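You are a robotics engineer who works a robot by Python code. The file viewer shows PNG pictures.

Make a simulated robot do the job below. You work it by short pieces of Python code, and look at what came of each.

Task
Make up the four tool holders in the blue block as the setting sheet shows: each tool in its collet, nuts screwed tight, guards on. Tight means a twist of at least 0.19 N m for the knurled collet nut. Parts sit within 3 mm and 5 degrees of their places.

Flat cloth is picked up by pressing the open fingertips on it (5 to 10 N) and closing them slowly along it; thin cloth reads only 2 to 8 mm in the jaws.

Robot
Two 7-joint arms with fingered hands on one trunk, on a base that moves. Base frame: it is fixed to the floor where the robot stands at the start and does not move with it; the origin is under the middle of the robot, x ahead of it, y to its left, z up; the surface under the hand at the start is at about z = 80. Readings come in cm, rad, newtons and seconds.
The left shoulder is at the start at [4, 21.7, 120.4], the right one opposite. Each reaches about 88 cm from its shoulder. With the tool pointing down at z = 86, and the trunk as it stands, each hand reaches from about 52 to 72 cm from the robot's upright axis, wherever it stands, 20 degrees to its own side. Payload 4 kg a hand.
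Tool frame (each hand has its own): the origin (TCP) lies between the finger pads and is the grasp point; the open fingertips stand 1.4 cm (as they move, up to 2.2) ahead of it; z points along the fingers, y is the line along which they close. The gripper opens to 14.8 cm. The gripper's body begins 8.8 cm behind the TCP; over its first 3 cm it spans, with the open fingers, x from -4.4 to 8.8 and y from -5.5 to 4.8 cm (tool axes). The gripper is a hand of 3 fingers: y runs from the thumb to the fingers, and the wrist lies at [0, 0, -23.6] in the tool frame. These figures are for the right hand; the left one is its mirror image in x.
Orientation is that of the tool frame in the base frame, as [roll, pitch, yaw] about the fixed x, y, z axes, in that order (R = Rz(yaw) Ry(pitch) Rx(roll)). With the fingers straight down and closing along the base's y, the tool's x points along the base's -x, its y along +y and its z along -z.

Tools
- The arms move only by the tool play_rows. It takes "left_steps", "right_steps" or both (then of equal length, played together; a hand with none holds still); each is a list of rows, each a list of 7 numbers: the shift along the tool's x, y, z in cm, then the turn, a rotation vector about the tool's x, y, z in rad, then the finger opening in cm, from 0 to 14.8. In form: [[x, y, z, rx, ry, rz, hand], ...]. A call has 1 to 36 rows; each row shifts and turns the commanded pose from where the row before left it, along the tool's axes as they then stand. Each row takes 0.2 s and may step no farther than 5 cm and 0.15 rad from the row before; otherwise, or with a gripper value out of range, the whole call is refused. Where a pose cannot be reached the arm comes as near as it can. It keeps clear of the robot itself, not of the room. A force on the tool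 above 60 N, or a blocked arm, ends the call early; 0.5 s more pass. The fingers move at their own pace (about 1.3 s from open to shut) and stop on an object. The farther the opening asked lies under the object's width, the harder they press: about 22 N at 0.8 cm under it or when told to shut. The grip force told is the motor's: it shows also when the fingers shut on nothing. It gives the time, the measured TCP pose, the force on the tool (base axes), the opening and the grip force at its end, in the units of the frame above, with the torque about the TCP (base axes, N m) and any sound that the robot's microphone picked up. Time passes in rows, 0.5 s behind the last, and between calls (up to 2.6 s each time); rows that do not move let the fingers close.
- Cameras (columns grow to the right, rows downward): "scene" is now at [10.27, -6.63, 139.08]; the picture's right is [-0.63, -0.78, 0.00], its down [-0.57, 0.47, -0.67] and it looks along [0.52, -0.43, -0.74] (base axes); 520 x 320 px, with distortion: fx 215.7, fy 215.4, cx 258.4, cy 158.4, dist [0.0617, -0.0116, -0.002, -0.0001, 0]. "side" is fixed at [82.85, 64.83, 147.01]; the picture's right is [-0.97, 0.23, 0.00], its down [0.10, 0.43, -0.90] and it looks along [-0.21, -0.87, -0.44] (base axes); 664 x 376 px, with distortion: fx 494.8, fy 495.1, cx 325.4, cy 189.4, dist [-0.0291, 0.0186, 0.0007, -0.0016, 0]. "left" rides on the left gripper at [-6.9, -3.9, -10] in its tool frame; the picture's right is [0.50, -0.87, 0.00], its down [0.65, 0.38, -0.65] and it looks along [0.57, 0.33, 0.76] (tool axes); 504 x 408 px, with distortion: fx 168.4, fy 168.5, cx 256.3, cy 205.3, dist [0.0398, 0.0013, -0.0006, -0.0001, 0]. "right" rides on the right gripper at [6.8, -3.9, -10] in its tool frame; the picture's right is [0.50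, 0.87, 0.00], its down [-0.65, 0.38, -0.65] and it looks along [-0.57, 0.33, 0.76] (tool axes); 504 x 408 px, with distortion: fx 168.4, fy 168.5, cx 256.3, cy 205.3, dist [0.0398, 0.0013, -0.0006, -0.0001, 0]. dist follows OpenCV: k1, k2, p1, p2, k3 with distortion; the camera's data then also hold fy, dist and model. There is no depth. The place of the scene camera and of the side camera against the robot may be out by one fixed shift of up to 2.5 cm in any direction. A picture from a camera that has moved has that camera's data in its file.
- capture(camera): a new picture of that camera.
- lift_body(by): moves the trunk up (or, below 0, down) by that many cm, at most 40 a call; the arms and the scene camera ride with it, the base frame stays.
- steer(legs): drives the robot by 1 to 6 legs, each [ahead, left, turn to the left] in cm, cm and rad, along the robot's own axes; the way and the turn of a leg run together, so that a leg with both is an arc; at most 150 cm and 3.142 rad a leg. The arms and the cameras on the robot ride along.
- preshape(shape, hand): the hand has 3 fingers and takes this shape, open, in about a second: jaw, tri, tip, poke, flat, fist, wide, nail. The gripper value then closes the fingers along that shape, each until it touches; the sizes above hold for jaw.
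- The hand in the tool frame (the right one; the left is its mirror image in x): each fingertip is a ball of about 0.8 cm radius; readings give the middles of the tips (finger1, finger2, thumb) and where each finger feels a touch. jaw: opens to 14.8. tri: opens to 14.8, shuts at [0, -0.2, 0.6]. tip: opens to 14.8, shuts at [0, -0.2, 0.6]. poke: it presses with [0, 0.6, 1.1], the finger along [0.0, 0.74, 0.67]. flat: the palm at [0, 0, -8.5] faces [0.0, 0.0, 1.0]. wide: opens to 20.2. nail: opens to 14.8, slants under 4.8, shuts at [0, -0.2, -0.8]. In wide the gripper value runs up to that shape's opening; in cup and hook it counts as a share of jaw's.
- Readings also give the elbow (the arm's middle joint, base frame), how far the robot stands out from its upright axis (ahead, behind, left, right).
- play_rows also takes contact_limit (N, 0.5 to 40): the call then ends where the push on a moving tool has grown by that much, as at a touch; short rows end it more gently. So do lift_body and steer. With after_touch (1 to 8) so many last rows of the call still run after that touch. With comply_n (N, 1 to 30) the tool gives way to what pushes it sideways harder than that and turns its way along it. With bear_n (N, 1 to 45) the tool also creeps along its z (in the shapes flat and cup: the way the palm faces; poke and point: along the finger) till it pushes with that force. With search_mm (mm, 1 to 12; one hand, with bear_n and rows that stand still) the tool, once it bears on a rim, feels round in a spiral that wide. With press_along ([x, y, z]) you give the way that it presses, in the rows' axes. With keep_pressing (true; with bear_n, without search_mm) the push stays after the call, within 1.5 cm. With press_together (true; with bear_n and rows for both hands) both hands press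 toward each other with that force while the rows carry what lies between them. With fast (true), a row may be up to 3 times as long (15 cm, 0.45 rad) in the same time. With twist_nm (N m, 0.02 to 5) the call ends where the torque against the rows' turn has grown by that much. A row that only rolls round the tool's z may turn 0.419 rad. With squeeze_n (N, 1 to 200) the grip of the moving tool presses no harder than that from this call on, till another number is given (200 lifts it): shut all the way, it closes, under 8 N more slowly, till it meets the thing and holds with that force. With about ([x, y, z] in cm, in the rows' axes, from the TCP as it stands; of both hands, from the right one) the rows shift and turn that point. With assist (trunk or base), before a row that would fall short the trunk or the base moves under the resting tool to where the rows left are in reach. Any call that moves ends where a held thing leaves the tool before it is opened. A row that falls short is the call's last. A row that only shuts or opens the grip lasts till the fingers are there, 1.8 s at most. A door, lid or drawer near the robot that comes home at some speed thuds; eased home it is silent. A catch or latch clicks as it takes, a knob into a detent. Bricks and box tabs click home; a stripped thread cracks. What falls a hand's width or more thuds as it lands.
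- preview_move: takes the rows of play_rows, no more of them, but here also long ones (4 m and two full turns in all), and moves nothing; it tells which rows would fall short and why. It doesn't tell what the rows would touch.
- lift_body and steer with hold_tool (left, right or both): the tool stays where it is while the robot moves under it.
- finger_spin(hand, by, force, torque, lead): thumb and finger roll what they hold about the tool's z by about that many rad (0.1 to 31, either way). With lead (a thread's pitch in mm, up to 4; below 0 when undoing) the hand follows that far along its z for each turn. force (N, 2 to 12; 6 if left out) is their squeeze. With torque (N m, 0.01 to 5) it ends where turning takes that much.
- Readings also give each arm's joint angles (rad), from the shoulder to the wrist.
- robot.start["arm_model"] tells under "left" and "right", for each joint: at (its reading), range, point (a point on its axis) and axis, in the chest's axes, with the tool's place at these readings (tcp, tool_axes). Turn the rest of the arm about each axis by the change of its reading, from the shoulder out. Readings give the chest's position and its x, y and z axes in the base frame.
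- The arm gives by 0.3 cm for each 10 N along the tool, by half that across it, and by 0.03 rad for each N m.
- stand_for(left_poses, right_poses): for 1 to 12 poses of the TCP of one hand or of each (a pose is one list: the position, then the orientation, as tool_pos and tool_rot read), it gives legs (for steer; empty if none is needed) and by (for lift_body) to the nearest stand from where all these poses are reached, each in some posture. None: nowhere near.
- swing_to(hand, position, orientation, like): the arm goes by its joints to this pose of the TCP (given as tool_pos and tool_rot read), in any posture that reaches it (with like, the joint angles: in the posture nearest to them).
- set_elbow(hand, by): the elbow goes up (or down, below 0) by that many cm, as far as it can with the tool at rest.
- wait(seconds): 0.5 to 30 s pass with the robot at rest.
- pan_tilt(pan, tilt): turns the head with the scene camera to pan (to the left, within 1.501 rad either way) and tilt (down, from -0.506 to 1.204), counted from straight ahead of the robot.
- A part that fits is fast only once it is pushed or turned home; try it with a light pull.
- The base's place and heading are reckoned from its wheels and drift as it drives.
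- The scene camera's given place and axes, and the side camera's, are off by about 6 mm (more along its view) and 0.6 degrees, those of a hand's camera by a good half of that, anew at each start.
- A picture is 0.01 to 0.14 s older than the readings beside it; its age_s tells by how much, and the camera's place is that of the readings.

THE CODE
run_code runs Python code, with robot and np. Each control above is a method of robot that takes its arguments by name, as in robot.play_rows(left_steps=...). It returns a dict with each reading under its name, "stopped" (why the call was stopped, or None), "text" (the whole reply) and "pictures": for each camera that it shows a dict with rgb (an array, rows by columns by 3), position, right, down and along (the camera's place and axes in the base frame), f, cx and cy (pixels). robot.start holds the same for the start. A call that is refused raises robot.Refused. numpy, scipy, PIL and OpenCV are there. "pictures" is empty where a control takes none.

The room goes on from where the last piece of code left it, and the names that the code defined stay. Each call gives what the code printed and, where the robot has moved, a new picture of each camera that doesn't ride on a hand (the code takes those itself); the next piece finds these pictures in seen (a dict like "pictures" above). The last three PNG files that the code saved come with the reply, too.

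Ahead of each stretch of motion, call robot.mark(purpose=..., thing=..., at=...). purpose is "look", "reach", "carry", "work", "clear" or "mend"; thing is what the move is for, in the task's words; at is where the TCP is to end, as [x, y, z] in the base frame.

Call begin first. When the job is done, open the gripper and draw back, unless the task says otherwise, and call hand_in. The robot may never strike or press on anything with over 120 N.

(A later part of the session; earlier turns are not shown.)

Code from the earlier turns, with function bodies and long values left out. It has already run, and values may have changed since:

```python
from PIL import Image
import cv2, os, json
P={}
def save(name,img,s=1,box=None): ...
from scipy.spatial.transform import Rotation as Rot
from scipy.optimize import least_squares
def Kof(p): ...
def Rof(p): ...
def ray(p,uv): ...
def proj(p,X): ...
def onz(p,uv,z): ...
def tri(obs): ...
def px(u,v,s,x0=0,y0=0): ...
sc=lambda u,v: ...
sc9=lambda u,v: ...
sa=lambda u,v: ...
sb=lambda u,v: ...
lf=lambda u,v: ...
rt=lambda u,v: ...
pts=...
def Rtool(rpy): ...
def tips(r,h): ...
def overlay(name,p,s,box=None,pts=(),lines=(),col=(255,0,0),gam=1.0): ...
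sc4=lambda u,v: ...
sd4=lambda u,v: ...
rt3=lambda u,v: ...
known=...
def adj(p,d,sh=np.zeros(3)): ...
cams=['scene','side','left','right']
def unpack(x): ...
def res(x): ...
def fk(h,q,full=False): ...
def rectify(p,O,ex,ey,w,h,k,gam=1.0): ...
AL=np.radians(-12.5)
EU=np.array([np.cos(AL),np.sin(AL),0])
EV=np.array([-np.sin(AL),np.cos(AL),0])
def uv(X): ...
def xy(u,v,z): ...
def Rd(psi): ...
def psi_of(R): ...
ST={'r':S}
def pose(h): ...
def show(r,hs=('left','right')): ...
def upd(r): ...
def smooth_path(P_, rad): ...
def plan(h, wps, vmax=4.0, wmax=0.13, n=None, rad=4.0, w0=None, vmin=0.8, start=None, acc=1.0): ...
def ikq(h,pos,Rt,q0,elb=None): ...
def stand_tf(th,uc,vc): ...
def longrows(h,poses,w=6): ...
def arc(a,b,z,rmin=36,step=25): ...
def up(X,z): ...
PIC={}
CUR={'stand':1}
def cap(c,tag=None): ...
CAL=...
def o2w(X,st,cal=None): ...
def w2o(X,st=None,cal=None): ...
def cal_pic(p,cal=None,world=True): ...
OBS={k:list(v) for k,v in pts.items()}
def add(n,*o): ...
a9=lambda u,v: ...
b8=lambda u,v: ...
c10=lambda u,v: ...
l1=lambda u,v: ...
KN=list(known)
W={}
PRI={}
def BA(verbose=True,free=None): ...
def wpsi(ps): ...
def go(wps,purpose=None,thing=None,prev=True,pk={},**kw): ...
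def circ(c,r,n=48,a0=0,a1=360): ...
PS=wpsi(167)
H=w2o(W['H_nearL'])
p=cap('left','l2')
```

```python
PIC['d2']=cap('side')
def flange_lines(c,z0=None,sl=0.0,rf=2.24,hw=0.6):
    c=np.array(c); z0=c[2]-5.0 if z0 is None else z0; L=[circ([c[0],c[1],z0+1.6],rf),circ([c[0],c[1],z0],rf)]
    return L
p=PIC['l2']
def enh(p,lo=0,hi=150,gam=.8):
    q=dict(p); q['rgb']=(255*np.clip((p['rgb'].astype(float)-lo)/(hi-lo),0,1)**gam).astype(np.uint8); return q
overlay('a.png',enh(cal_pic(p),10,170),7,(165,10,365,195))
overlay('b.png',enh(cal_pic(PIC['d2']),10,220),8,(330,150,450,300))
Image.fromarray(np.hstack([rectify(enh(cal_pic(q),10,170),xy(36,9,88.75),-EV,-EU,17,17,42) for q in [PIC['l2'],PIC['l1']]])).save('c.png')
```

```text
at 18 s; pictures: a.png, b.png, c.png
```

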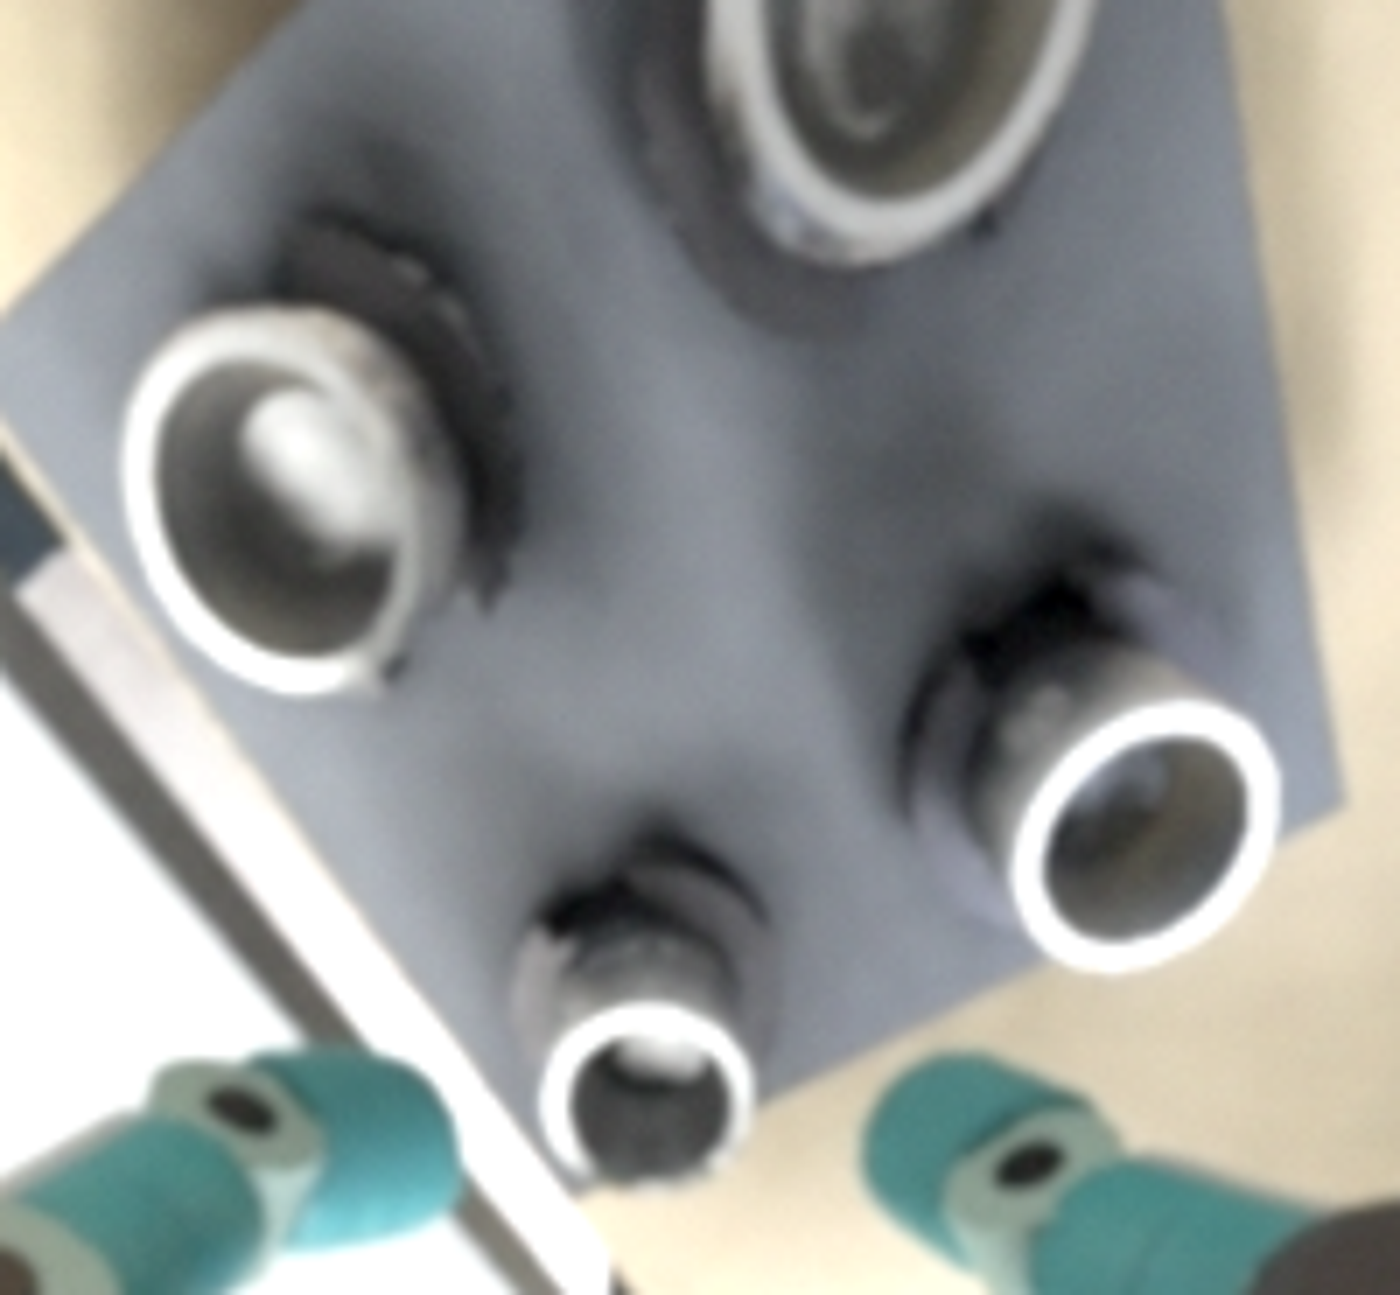

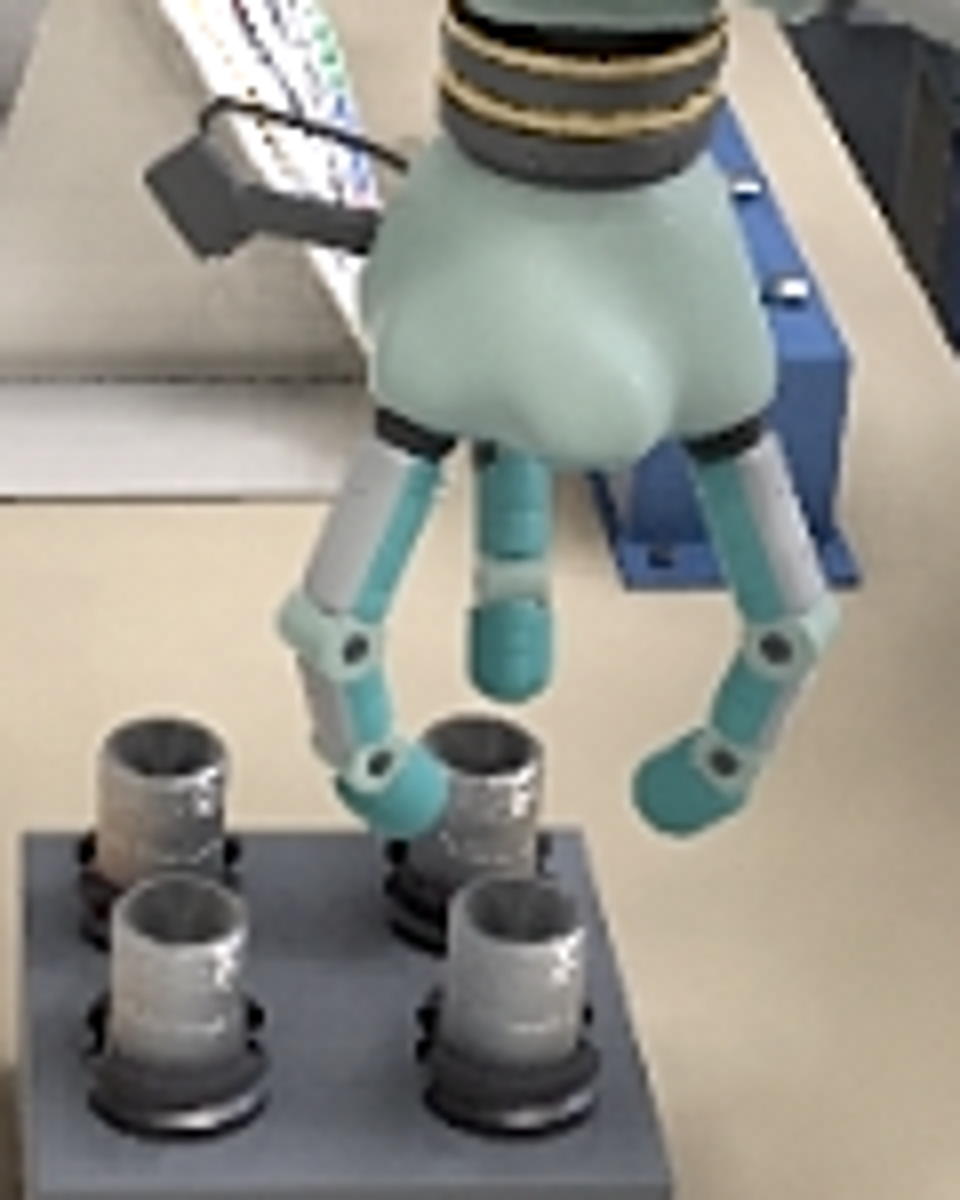

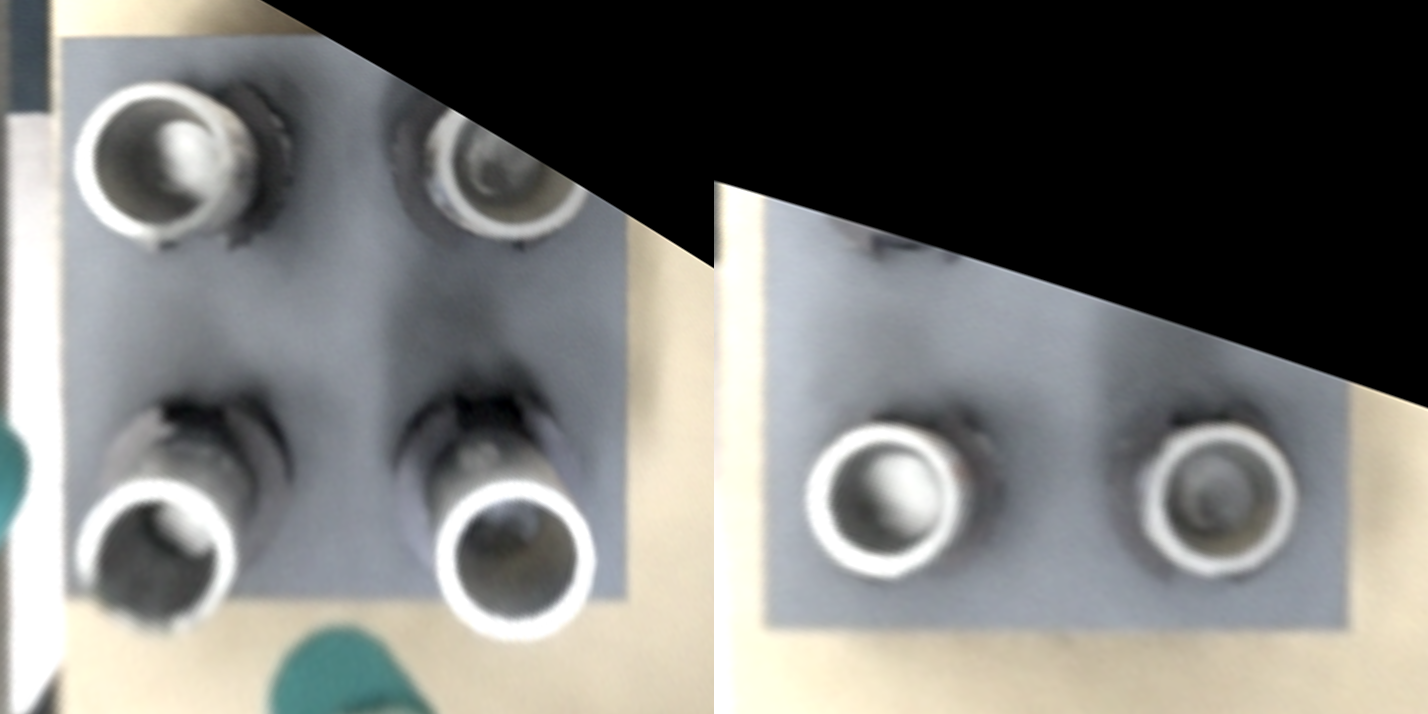

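```python
from scipy.ndimage import map_coordinates, gaussian_filter1d
def gray(p): return p['rgb'].astype(float).mean(2)
def fitcirc(q,c,r,mode='ridge',img=None,band=.35,a0=0,a1=360,it=3,fixr=False,n=72):
    # q: calibrated picture; horizontal circle near c; mode ridge / in (bright inside) / out (bright outside)
    g=gray(q) if img is None else img; c=np.array(c,float); Hh,Ww=g.shape
    for _ in range(it):
        a=np.radians(np.linspace(a0,a1,n,endpoint=False)); dr=np.linspace(-band,band,41); pts_=[];wt=[]
        for an in a:
            e=np.array([np.cos(an),np.sin(an),0]); X=c+np.outer(r+dr,e); u=proj(q,X)
            if u.min()<1 or u[:,0].max()>Ww-2 or u[:,1].max()>Hh-2: continue
            v=map_coordinates(g,[u[:,1],u[:,0]],order=3,mode='nearest',prefilter=True) if False else cv2.remap(g.astype(np.float32),u[None,:,0].astype(np.float32),u[None,:,1].astype(np.float32),cv2.INTER_CUBIC)[0]
            s=gaussian_filter1d(v.astype(float),2.5,order=0 if mode=='ridge' else 1,mode='nearest')
            if mode=='in': s=-s
            k=s.argmax()
            if k<2 or k>38: continue
            pts_.append(X[k,:2]); wt.append(s[k]-(s.min() if mode=='ridge' else 0))
        pts_=np.array(pts_); wt=np.sqrt(np.clip(np.array(wt),0,None)/np.median(wt)).clip(0,1.2)
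        so=least_squares(lambda x:np.append((np.linalg.norm(pts_-x[:2],axis=1)-x[2])*wt,(x[2]-r)*(100 if fixr else 0)),[c[0],c[1],r],loss='cauchy',f_scale=.03)
        c[:2]=so.x[:2]; r=so.x[2]
    return c,r,float(np.median(np.abs(so.fun))),len(pts_)
for t,ks in [('l0',['H_nearL','H_nearR']),('l1',['H_nearL','H_nearR']),('l2',['H_nearL','H_nearR','H_farL','H_farR'])]:
    q=cal_pic(PIC[t])
    for k in ks:
        c,r_,e,n=fitcirc(q,W[k],1.35); print(t,k,uv(c).round(2),round(r_,3),round(e,3),n)
        OBS[k]=[o for o in OBS[k] if o[0] is not PIC[t]]+[(PIC[t],proj(q,c)[0],.25 if n>60 else .6)]
l2=lambda u,v:(PIC['l2'],px(u,v,3))
add('greyNRtop',(PIC['l2'],px(1347,802,7,165,10)))
OBS['greyFLtop']=[l2(477,186),sa(838,437)]
PRI['hz']=lambda cal,X:np.array([X[k][2]-X['H_nearL'][2] for k in ['H_nearR','H_farL','H_farR']])/.02
PRI['tz']=lambda cal,X:np.array([X[k][2]-X['T1'][2] for k in ['T2','T3','T4']])/.02
PRI['tl']=lambda cal,X:np.concatenate([(X['T1']-2*X['T2']+X['T3'])[:2],(X['T2']-2*X['T3']+X['T4'])[:2]])/.02
BA(False)
for k in ['H_nearL','H_nearR','H_farL','H_farR','T1','T2','T3','T4']: print(k,uv(W[k]).round(2),w2o(W[k]).round(2),np.array([proj(cal_pic(o[0]),W[k])[0]-o[1] for o in OBS[k]]).round(1).tolist())
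```

```text
l0 H_nearL [24.13  4.52 92.11] 1.399 0.001 72
l0 H_nearR [24.12 -2.6  92.2 ] 1.401 0.001 72
l1 H_nearL [24.16  4.48 92.11] 1.39 0.001 72
l1 H_nearR [24.15 -2.61 92.2 ] 1.406 0.016 72
l2 H_nearL [24.21  4.42 92.11] 1.382 0.016 55
l2 H_nearR [24.27 -2.6  92.2 ] 1.374 0.002 72
l2 H_farL [32.02  4.43 92.14] 1.384 0.001 57
l2 H_farR [32.07 -2.61 92.16] 1.411 0.005 38
{'sh': array([ 0.07 ,  0.552, -1.624]), 'scene': array([-0.252, -0.525, -0.05 , -0.007,  0.   , -0.007]), 'side': array([ 0.389,  0.16 ,  0.532, -0.   , -0.005, -0.003]), 'left': array([-0.177, -0.118, -0.235,  0.004, -0.001, -0.002]), 'right': array([ 0.029,  0.051, -0.107,  0.001,  0.003,  0.001]), 'st': {0: array([0., 0., 0.]), 1: array([-1.003, -0.241,  0.043])}}
H_nearL [24.18  4.47 92.08] [53.25 -9.12 92.08] [[-0.3, -0.4], [0.3, 0.0], [0.4, -0.1], [-0.3, 0.2], [0.1, -0.1], [0.0, 0.0], [-0.5, 0.1]]
H_nearR [24.16 -2.68 92.08] [ 51.4  -16.02  92.08] [[-0.1, 0.3], [0.4, 0.2], [0.5, -0.1], [0.3, 0.4], [-0.1, -0.1], [0.0, -0.0], [0.1, 0.1]]
H_farL [32.03  4.43 92.08] [ 60.83 -11.18  92.08] [[-0.0, -0.7], [0.6, 0.1], [-0.2, 0.2], [0.2, 0.2], [-0.1, -0.0]]
H_farR [32.07 -2.69 92.08] [ 59.04 -18.07  92.08] [[0.1, -0.5], [0.0, 0.4], [0.5, 0.1], [-0.0, 0.1], [0.1, -0.0]]
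T1 [ 11.39 -38.49  87.26] [ 29.82 -47.33  87.26] [[0.1, -0.0], [0.1, 0.2], [-0.1, -0.4]]
T2 [ 11.4  -46.88  87.26] [ 27.67 -55.43  87.26] [[0.0, -0.1], [0.0, -0.4], [0.5, 0.1], [-0.3, -0.1]]
T3 [ 11.42 -55.26  87.26] [ 25.53 -63.54  87.26] [[0.2, -0.1], [-0.1, 0.3], [-0.0, 0.1]]
T4 [ 11.43 -63.65  87.26] [ 23.38 -71.64  87.26] [[0.2, 0.0], [-0.3, 0.2], [-0.3, -0.0]]
at 18 s; pictures: none, as the robot has not moved
```

```python
def grip(w=0,**kw):
    r=upd(robot.play_rows(left_steps=[[0,0,0,0,0,0,w]],**kw)); show(r,('left',)); return r
H=w2o(W['H_nearL'])
r=go([(H[0],H[1],95,PS,4.2),(H[0],H[1],91.2,PS,4.2)],'reach','tool holder',pk=dict(w0=4.4,vmax=1.5,rad=1),contact_limit=8)
p=cap('left','l3')
q=cal_pic(p); c,r_,e,n=fitcirc(q,W['H_nearL'],1.38); print(w2o(c),r_,e,n)
overlay('a.png',q,4,(100,30,410,300),lines=[circ(W[k],1.57) for k in ['H_nearL','H_nearR','H_farL','H_farR']],gam=.7)
if r['stopped'] is None:
    r=grip(0); print(r['text'])
    p=cap('left','l4'); q=cal_pic(p); c,r_,e,n=fitcirc(q,W['H_nearL'],1.38); print(w2o(c),r_,e,n)
    overlay('b.png',q,4,(100,30,410,300),lines=[circ(W[k],1.57) for k in ['H_nearL','H_nearR','H_farL','H_farR']],gam=.7)
```

```text
6 rows
t 20.6 stopped: None
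left pos [53.17, -8.94, 91.29] psi 164.7 tilt [-0.06 -0.02] F [0.2, 0.0, -0.2] M [0.0, 0.04, 0.03] w 4.22 g 0.1
   q [1.902, 1.99, -1.953, 2.049, -2.332, 1.897, -1.384] elbow [36.95, 14.28, 115.48] tips [[-2.43, 1.53, 0.61], [2.46, 1.46, 0.63], [-0.09, -2.97, 0.69]]
   left joints allow a turn about the tool's z of : [1.745, -4.712]
[53.336 -9.191 92.076] 1.3811574573316137 0.017298072397625264 64
t 21.9 stopped: None
left pos [53.22, -9.02, 91.23] psi 164.7 tilt [-0.06 -0.02] F [-0.6, -0.1, -0.5] M [-0.02, -0.03, -0.01] w 2.78 g 15.2
   q [1.904, 1.99, -1.955, 2.051, -2.332, 1.895, -1.384] elbow [36.95, 14.28, 115.48] tips [[-1.89, 1.12, 0.63], [1.67, 0.89, 0.49], [0.06, -2.16, 0.53]]
   left_mean force : [0.38, -0.3, -0.01]
   left_touch : [[-1.36, 0.88, 0.57], [1.19, 0.72, 0.47], [-0.12, -1.64, 0.54]]
   right_mean force : [-0.08, -0.08, 0.03]
   left joints allow a turn about the tool's z of : [1.745, -4.712]
clock: 21.9
left_tool_pos: [53.22, -9.02, 91.23]
left_tool_rot: [-3.141, -0.001, 2.874]
left_ft_force: [-0.6, -0.1, -0.5]
left_mean force: [0.38, -0.3, -0.01]
left_torque: [-0.02, -0.03, -0.01]
left_width: 2.78
left_grasp_force: 15.2
left_shape: jaw
left_fingertips: [[-1.89, 1.12, 0.63], [1.67, 0.89, 0.49], [0.06, -2.16, 0.53]]
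left_touch: [[-1.36, 0.88, 0.57], [1.19, 0.72, 0.47], [-0.12, -1.64, 0.54]]
left_joint angles: [1.904, 1.99, -1.955, 2.051, -2.332, 1.895, -1.384]
left_elbow: [36.95, 14.28, 115.48]
right_tool_pos: [-23.12, -73.93, 111.28]
right_tool_rot: [3.141, -0.002, 2.169]
right_ft_force: [0.3, 0.6, -0.1]
right_mean force: [-0.08, -0.08, 0.03]
right_torque: [0.01, 0.02, 0.03]
right_width: 14.81
right_grasp_force: 0.1
right_shape: jaw
right_fingertips: [[7.15, 4.18, 0.64], [-7.11, 4.15, 0.58], [-0.01, -8.23, 0.51]]
right_joint angles: [0.061, 2.119, -0.012, 2.114, -1.541, 1.604, 1.557]
right_elbow: [-46.23, -58.2, 139.9]
left joints allow a turn about the tool's z of: [1.745, -4.712]
trunk travel left (down, up): [-37.5, 13.1]
robot x, y, heading: [-5.64, -23.51, -0.977]
stands out: [40.0, 27.6, 63.8, 60.7]
chest position: [-5.36, -23.71, 120.71]
chest axes: [[0.5619, -0.8272, -0.0019], [0.8272, 0.5619, -0.0005], [0.0015, -0.0013, 1.0]]
head pan, tilt: [0.398, 0.88]
[53.342 -9.178 92.076] 1.3761912536302014 0.010345071326424458 61
at 22 s; pictures: scene, side, a.png, b.png
```

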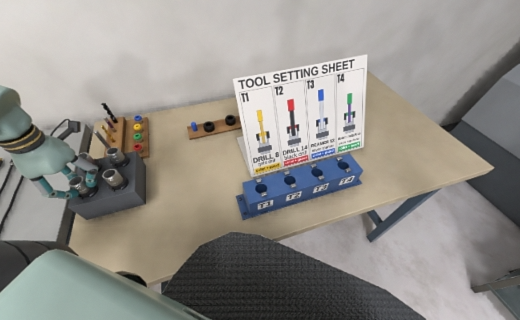

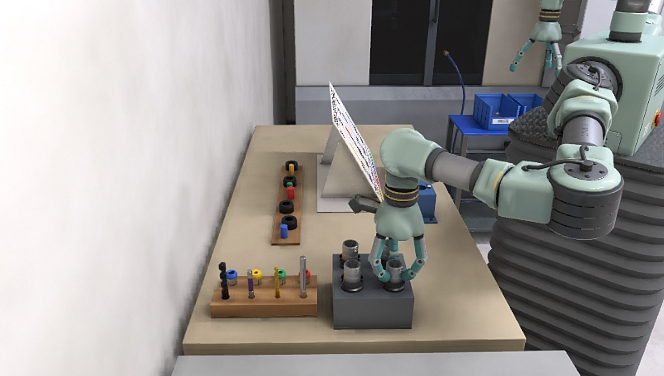

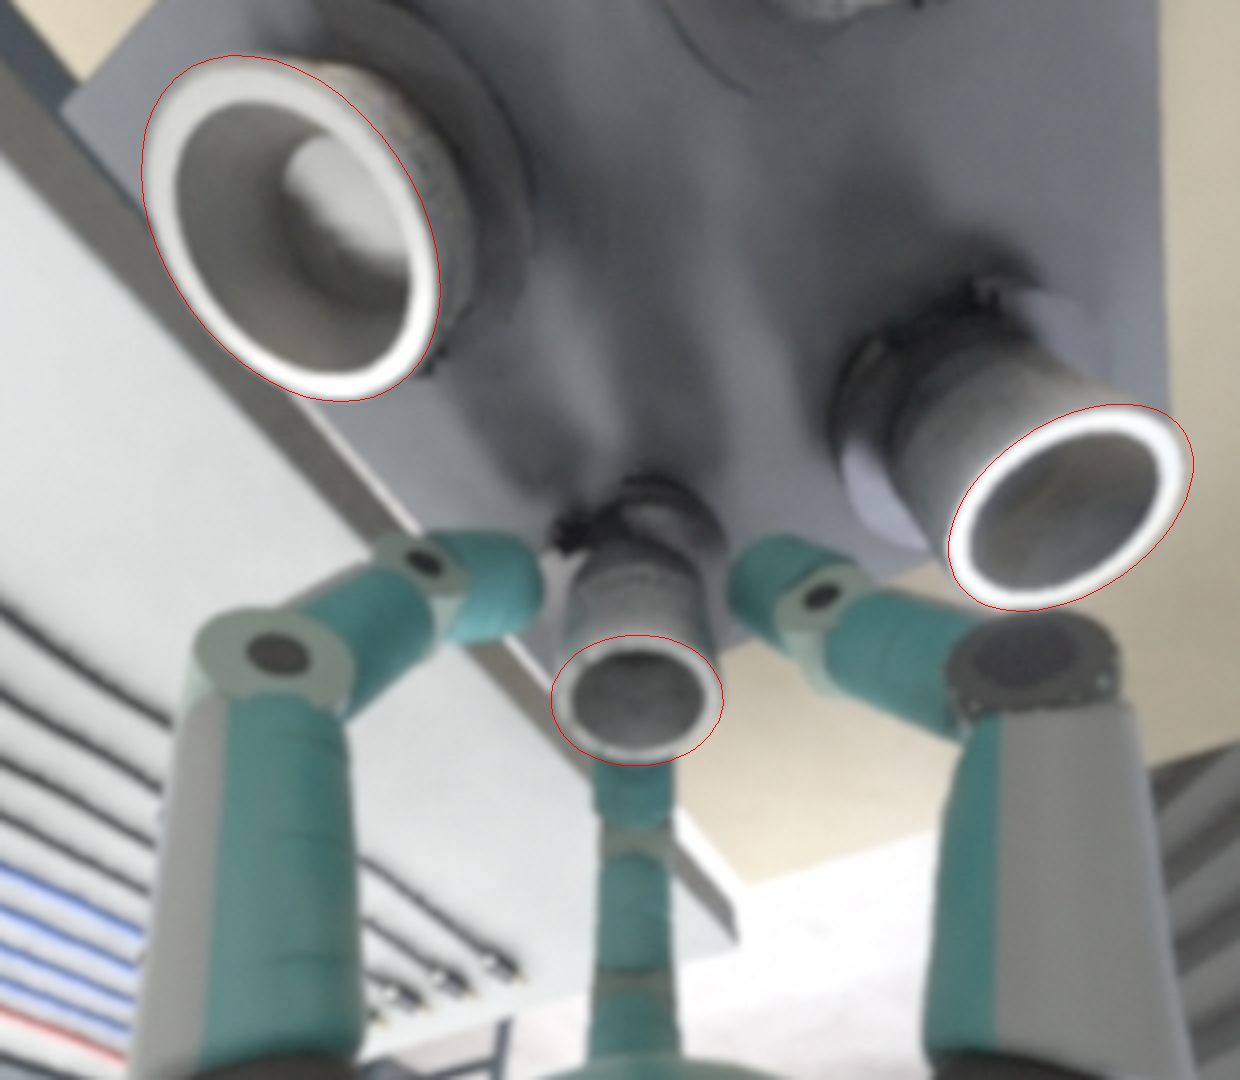

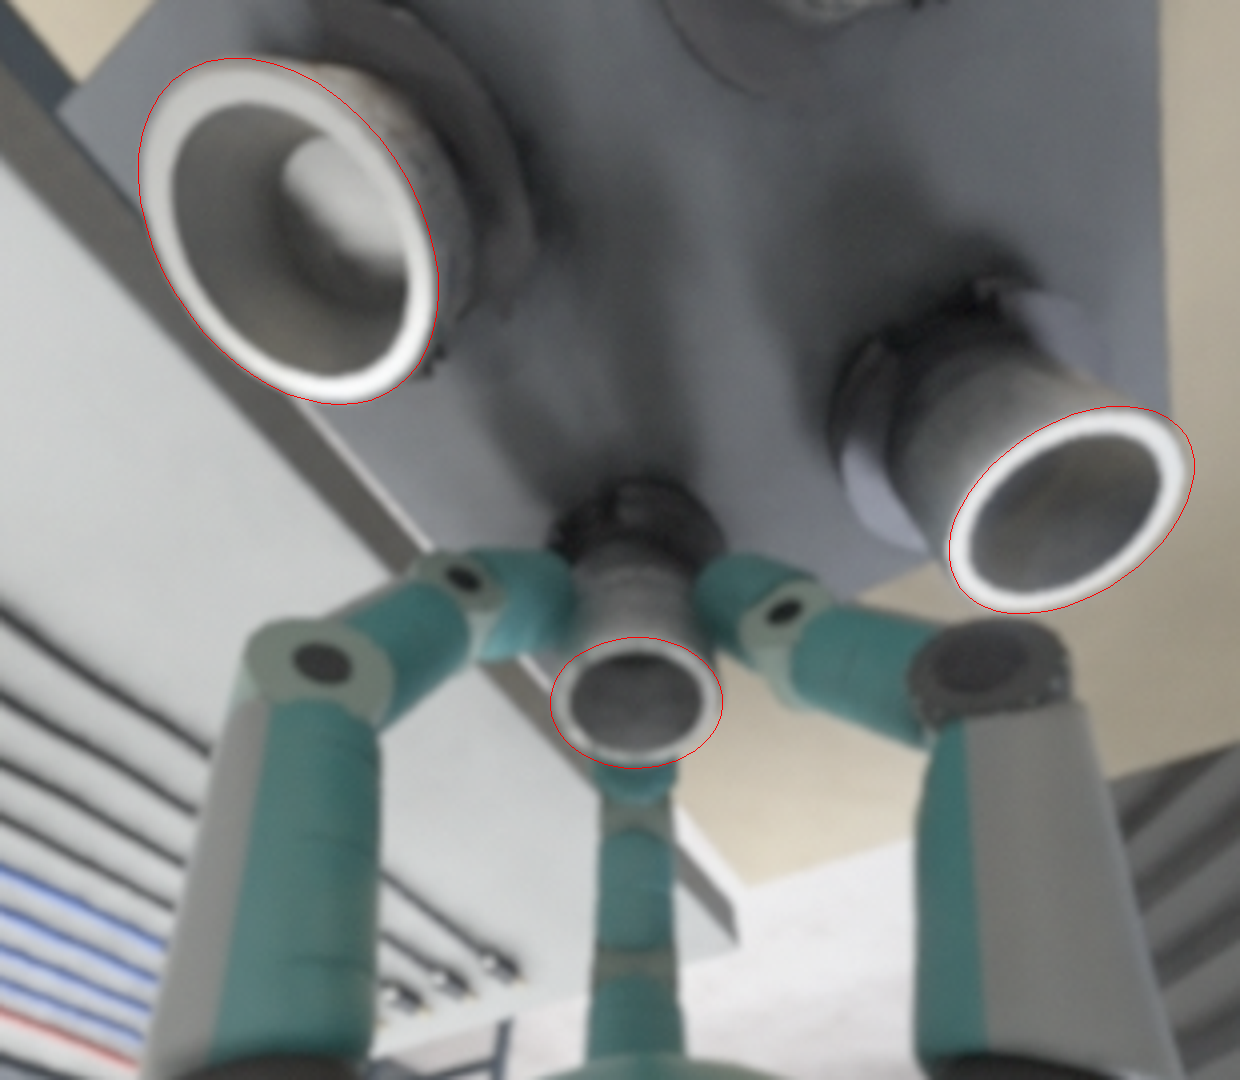

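```python
def tipc(r=None):
    t=np.array((r or ST['r'])['left_fingertips']); A=2*(t[1:,:2]-t[0,:2]); b=(t[1:,:2]**2).sum(1)-(t[0,:2]**2).sum(); c=np.linalg.solve(A,b); return c,np.linalg.norm(t[0,:2]-c),t[:,2].mean()
print(tipc())
p0,R0=pose('left'); G0=p0.copy()
r=go([(p0[0],p0[1],p0[2]+9,PS,0)],'carry','tool holder',pk=dict(vmax=1.6,vmin=.5,acc=.4))
print(tipc())
p=cap('left','l5'); d=cap('side','d5'); s=cap('scene','s5')
overlay('a.png',cal_pic(p),5,(130,80,390,300),gam=.6)
overlay('b.png',cal_pic(d),9,(340,160,450,300),gam=.8)
```

```text
(array([-0.18 , -0.083]), np.float64(2.090641264533854), np.float64(0.55))
9 rows
t 24.1 stopped: None
left pos [53.18, -9.11, 100.2] psi 164.7 tilt [-0.09 -0.13] F [0.8, -0.5, -3.9] M [0.01, 0.04, -0.02] w 2.73 g 22.2
   q [1.789, 1.955, -1.58, 2.063, -2.339, 2.22, -1.541] elbow [37.66, 13.8, 118.15] tips [[-1.89, 1.12, 0.63], [1.57, 0.91, 0.5], [0.0, -2.18, 0.51]]
   left_touch : [[-1.45, 0.97, 0.61], [1.26, 0.68, 0.5], [-0.11, -1.62, 0.51]]
   left joints allow a turn about the tool's z of : [1.571, -4.887]
(array([-0.229, -0.12 ]), np.float64(2.072817269582968), np.float64(0.5466666666666666))
at 24 s; pictures: scene, side, a.png, b.png
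```

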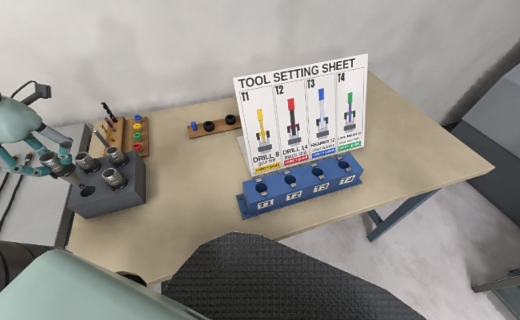

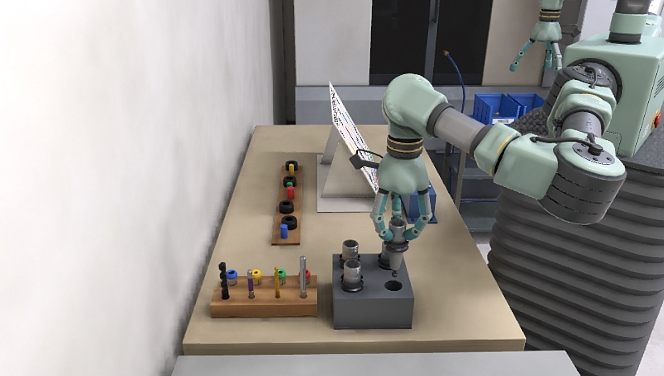

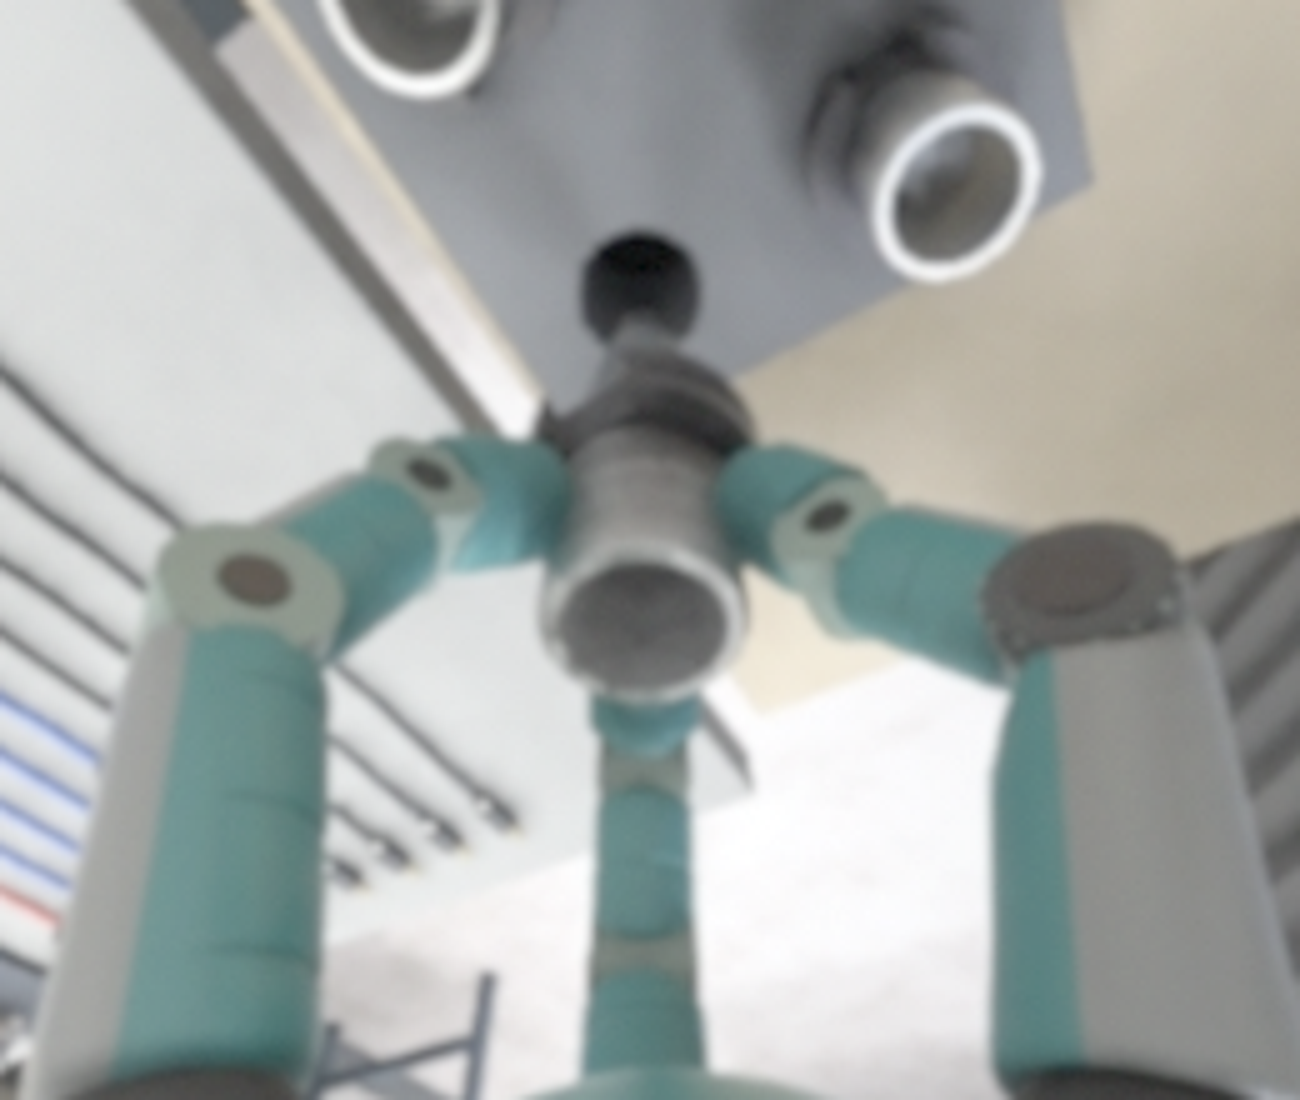

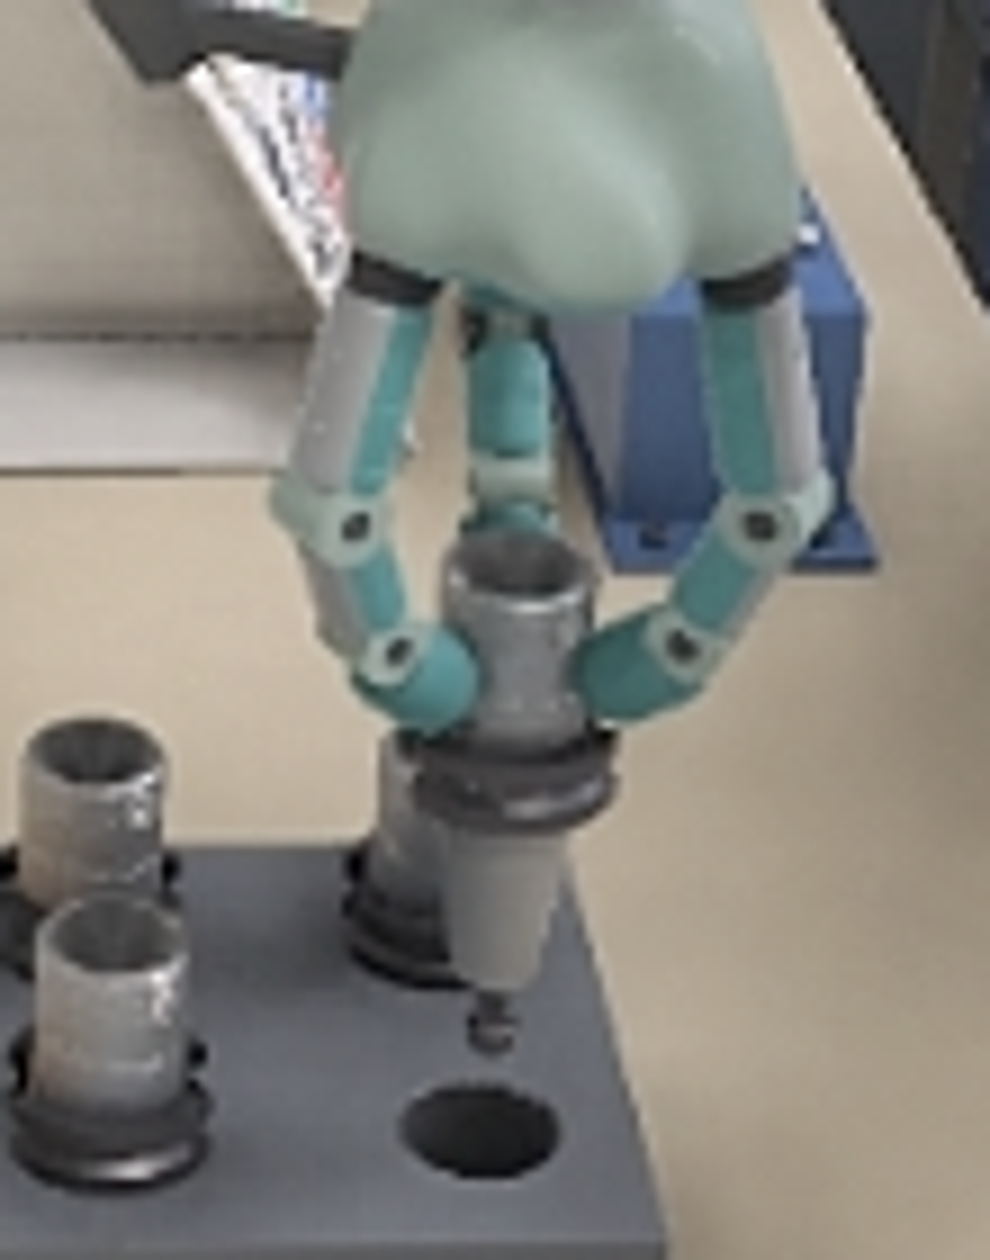

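```python
def wp(u,v,z,ps=None,w=0): X=w2o(xy(u,v,z)); return (X[0],X[1],z,PS if ps is None else ps,w)
def tcp_for(Xo,off,ps=None):
    R=Rd(PS if ps is None else ps); return np.array(Xo)-R@np.array([off[0],off[1],0])
OFF=np.array([-0.2,-0.12])
Tt=tcp_for(w2o(W['T4']),OFF)
p0,_=pose('left')
r=go([(p0[0],p0[1],104.8,PS,0),wp(24,-12,104.8),wp(16,-40,104),(Tt[0],Tt[1],103,PS,0),(Tt[0],Tt[1],99.8,PS,0)],'carry','tool holder',pk=dict(vmax=3.6,rad=[2,8,8,3],acc=.7))
if r:
    print(tipc())
    p=cap('left','l6'); d=cap('side','d6'); s=cap('scene','s6')
    L=[circ(W[k],1.6) for k in ['T1','T2','T3','T4']]
    overlay('a.png',cal_pic(p),3.2,None,lines=L,gam=.7)
    overlay('b.png',cal_pic(d),10,(370,90,450,200),gam=.8)
```

```text
25 rows
t 30.6 stopped: None
left pos [23.03, -71.44, 99.67] psi 164.3 tilt [ 0.34 -0.06] F [-0.6, -0.4, -4.9] M [0.01, 0.02, -0.01] w 2.72 g 22.7
   q [1.618, 0.058, -1.548, 1.192, -2.19, 1.969, -0.38] elbow [34.5, -45.61, 122.52] tips [[-1.89, 1.12, 0.63], [1.57, 0.91, 0.5], [0.0, -2.18, 0.51]]
   left_touch : [[-1.49, 0.82, 0.59], [1.21, 0.72, 0.44], [-0.12, -1.73, 0.48]]
   left joints allow a turn about the tool's z of : [2.618, -3.665]
(array([-0.229, -0.12 ]), np.float64(2.072817269582968), np.float64(0.5466666666666666))
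at 31 s; pictures: scene, side, a.png, b.png
```

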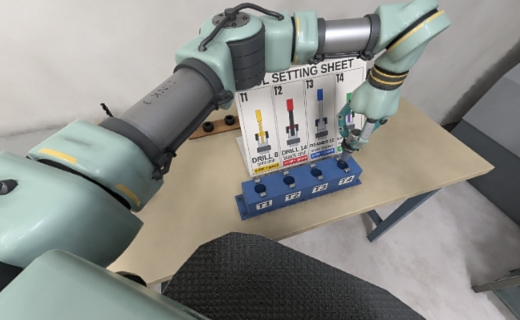

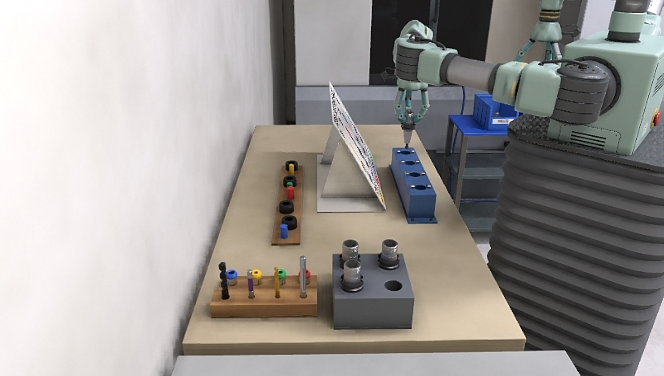

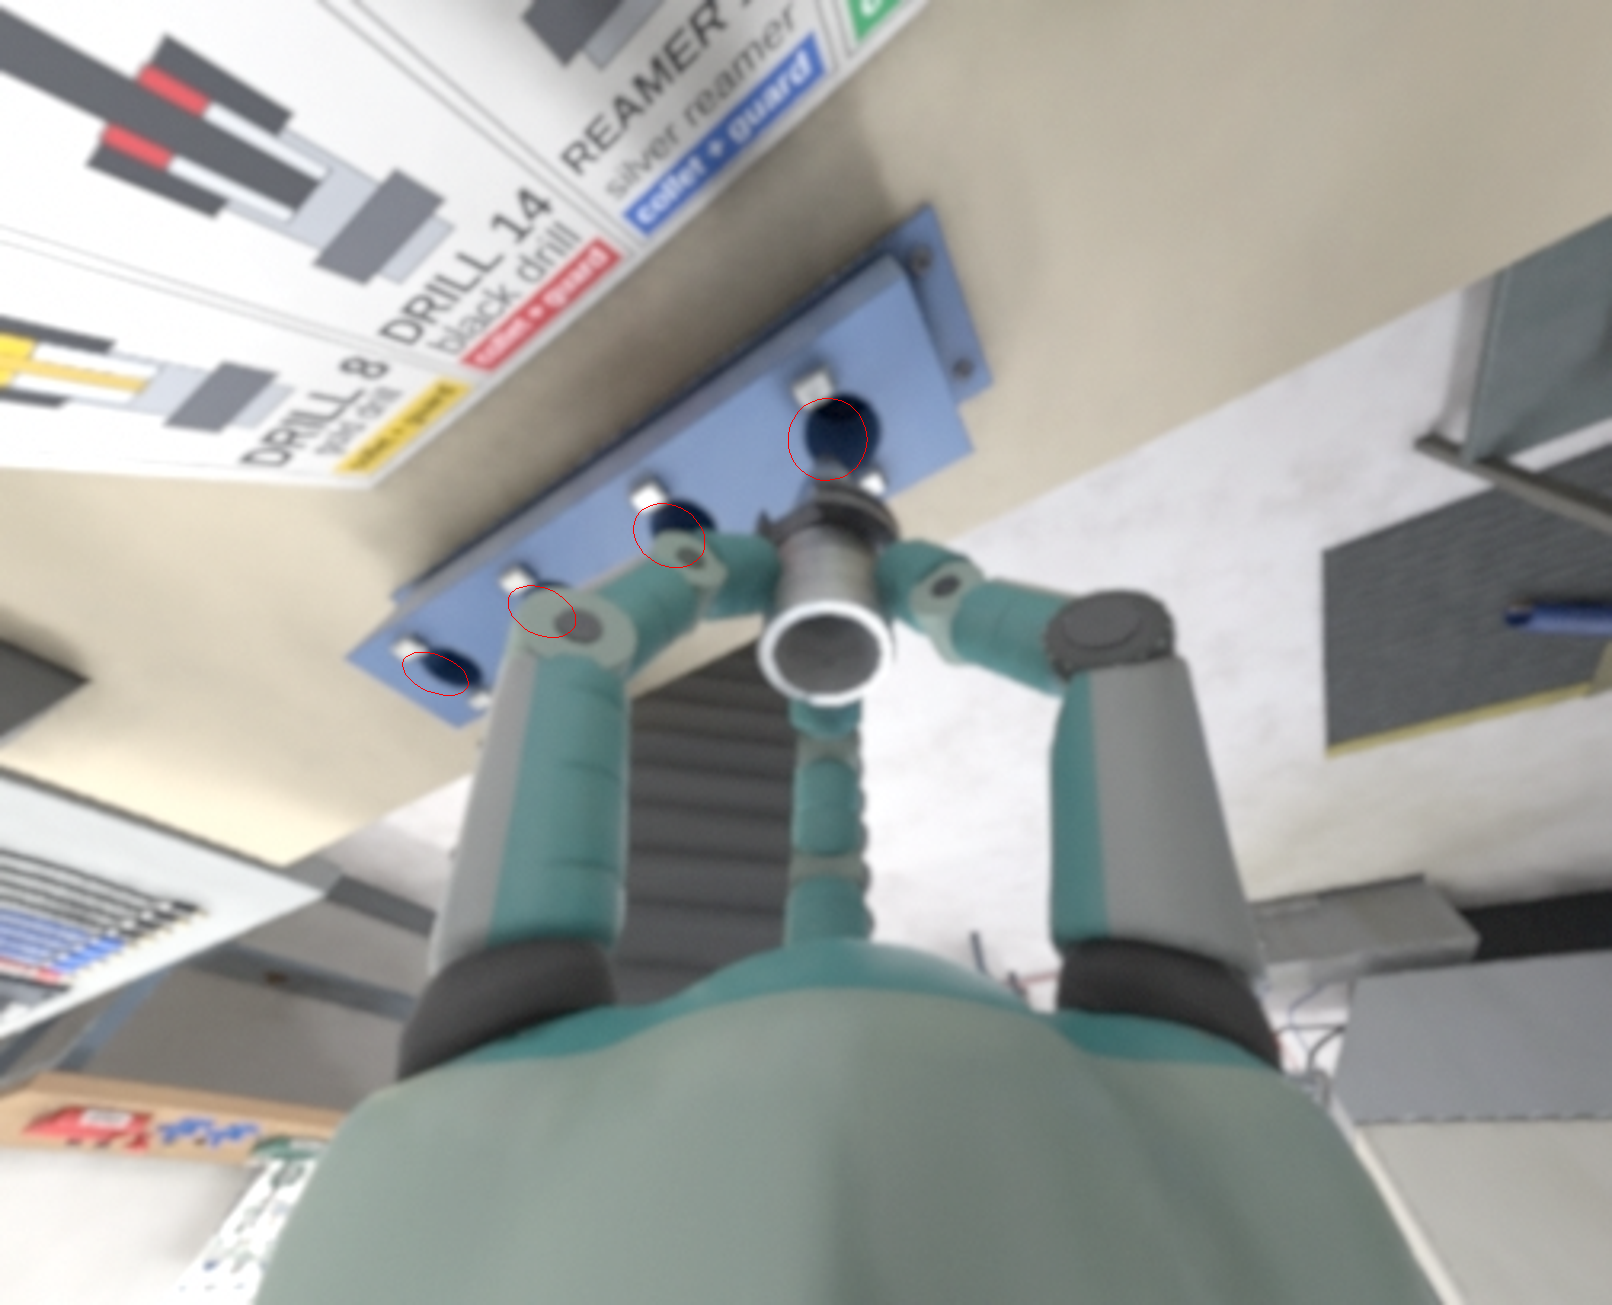

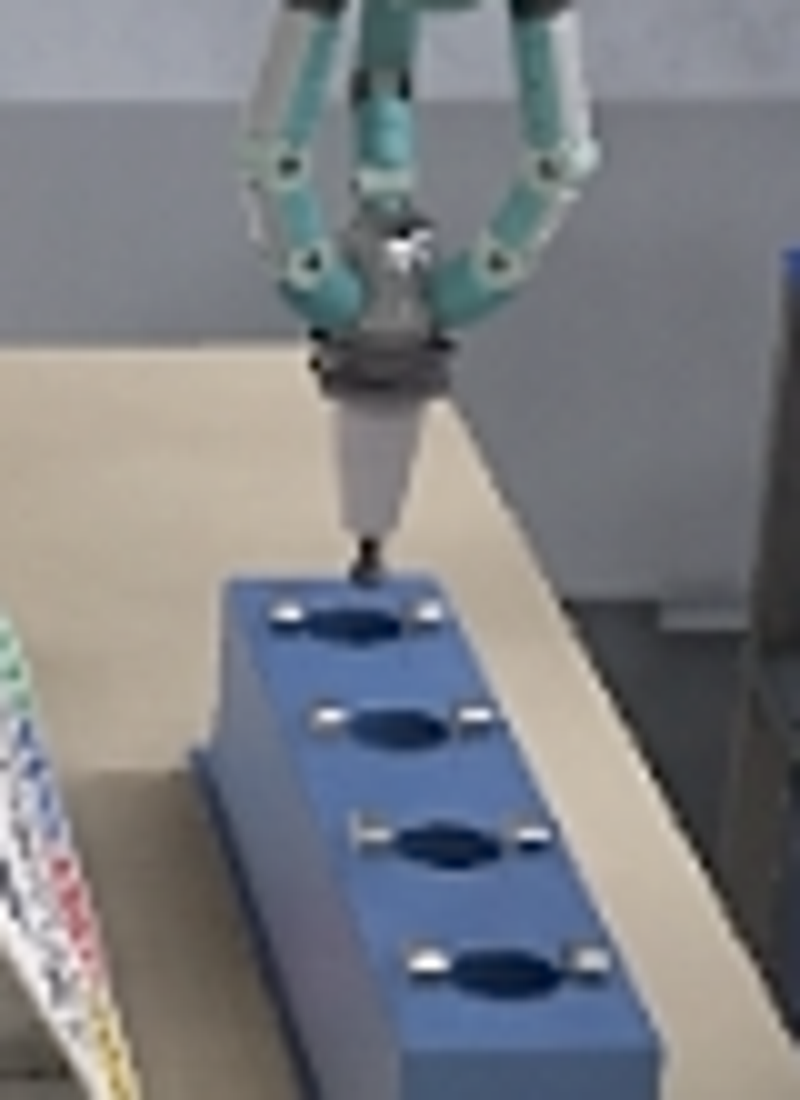

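```python
q=cal_pic(PIC['l6']); blue=PIC['l6']['rgb'][...,2].astype(float)
for k in ['T4','T3','T1']:
    c,r_,e,n=fitcirc(q,W[k]-.55*EV,1.55,'out',img=blue,band=.4); print(k,uv(c).round(2),round(r_,3),round(e,3),n)
Image.fromarray(rectify(q,xy(18,-31,87.2),-EV,-EU,40,13,36,.8)).save('a.png')
def held_c(p,ztool,r,mode='ridge',img=None,**kw):
    q=cal_pic(p,world=False); X=p['tp']+p['tR']@np.array([0,0,ztool]); c,r_,e,n=fitcirc(q,X,r,mode,img=img,**kw); return (p['tR'].T@(c-p['tp'])).round(2),round(r_,3),round(e,3),n
for t in ['l4','l5','l6']: print(t,held_c(PIC[t],-.85,1.38))
for t,k in [('l5','H_nearR'),('l4','H_nearR'),('l4','H_farL'),('l3','H_nearR'),('l3','H_farL')]:
    c,r_,e,n=fitcirc(cal_pic(PIC[t]),W[k],1.38); print(t,k,uv(c).round(2),round(r_,3),round(e,3),n)
print(ST['r']['chest position'],ST['r']['robot x, y, heading'])
```

```text
T4 [ 11.32 -64.28  87.26] 1.538 0.022 72
T3 [ 11.25 -55.99  87.26] 1.547 0.039 70
T1 [ 11.27 -39.69  87.26] 1.438 0.047 72
l4 (array([-0.16, -0.12, -0.85]), np.float64(1.376), 0.012, 64)
l5 (array([-0.05, -0.01, -0.85]), np.float64(1.38), 0.014, 38)
l6 (array([-0.21,  0.01, -0.85]), np.float64(1.368), 0.002, 64)
l5 H_nearR [24.   -2.63 92.08] 1.396 0.001 72
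l4 H_nearR [24.21 -2.62 92.08] 1.38 0.001 72
l4 H_farL [32.04  4.45 92.08] 1.378 0.001 72
l3 H_nearR [24.21 -2.62 92.08] 1.379 0.001 72
l3 H_farL [32.03  4.45 92.08] 1.378 0.001 72
[-5.35, -24.15, 120.63] [-5.64, -23.51, -0.977]
at 31 s; pictures: a.png
```

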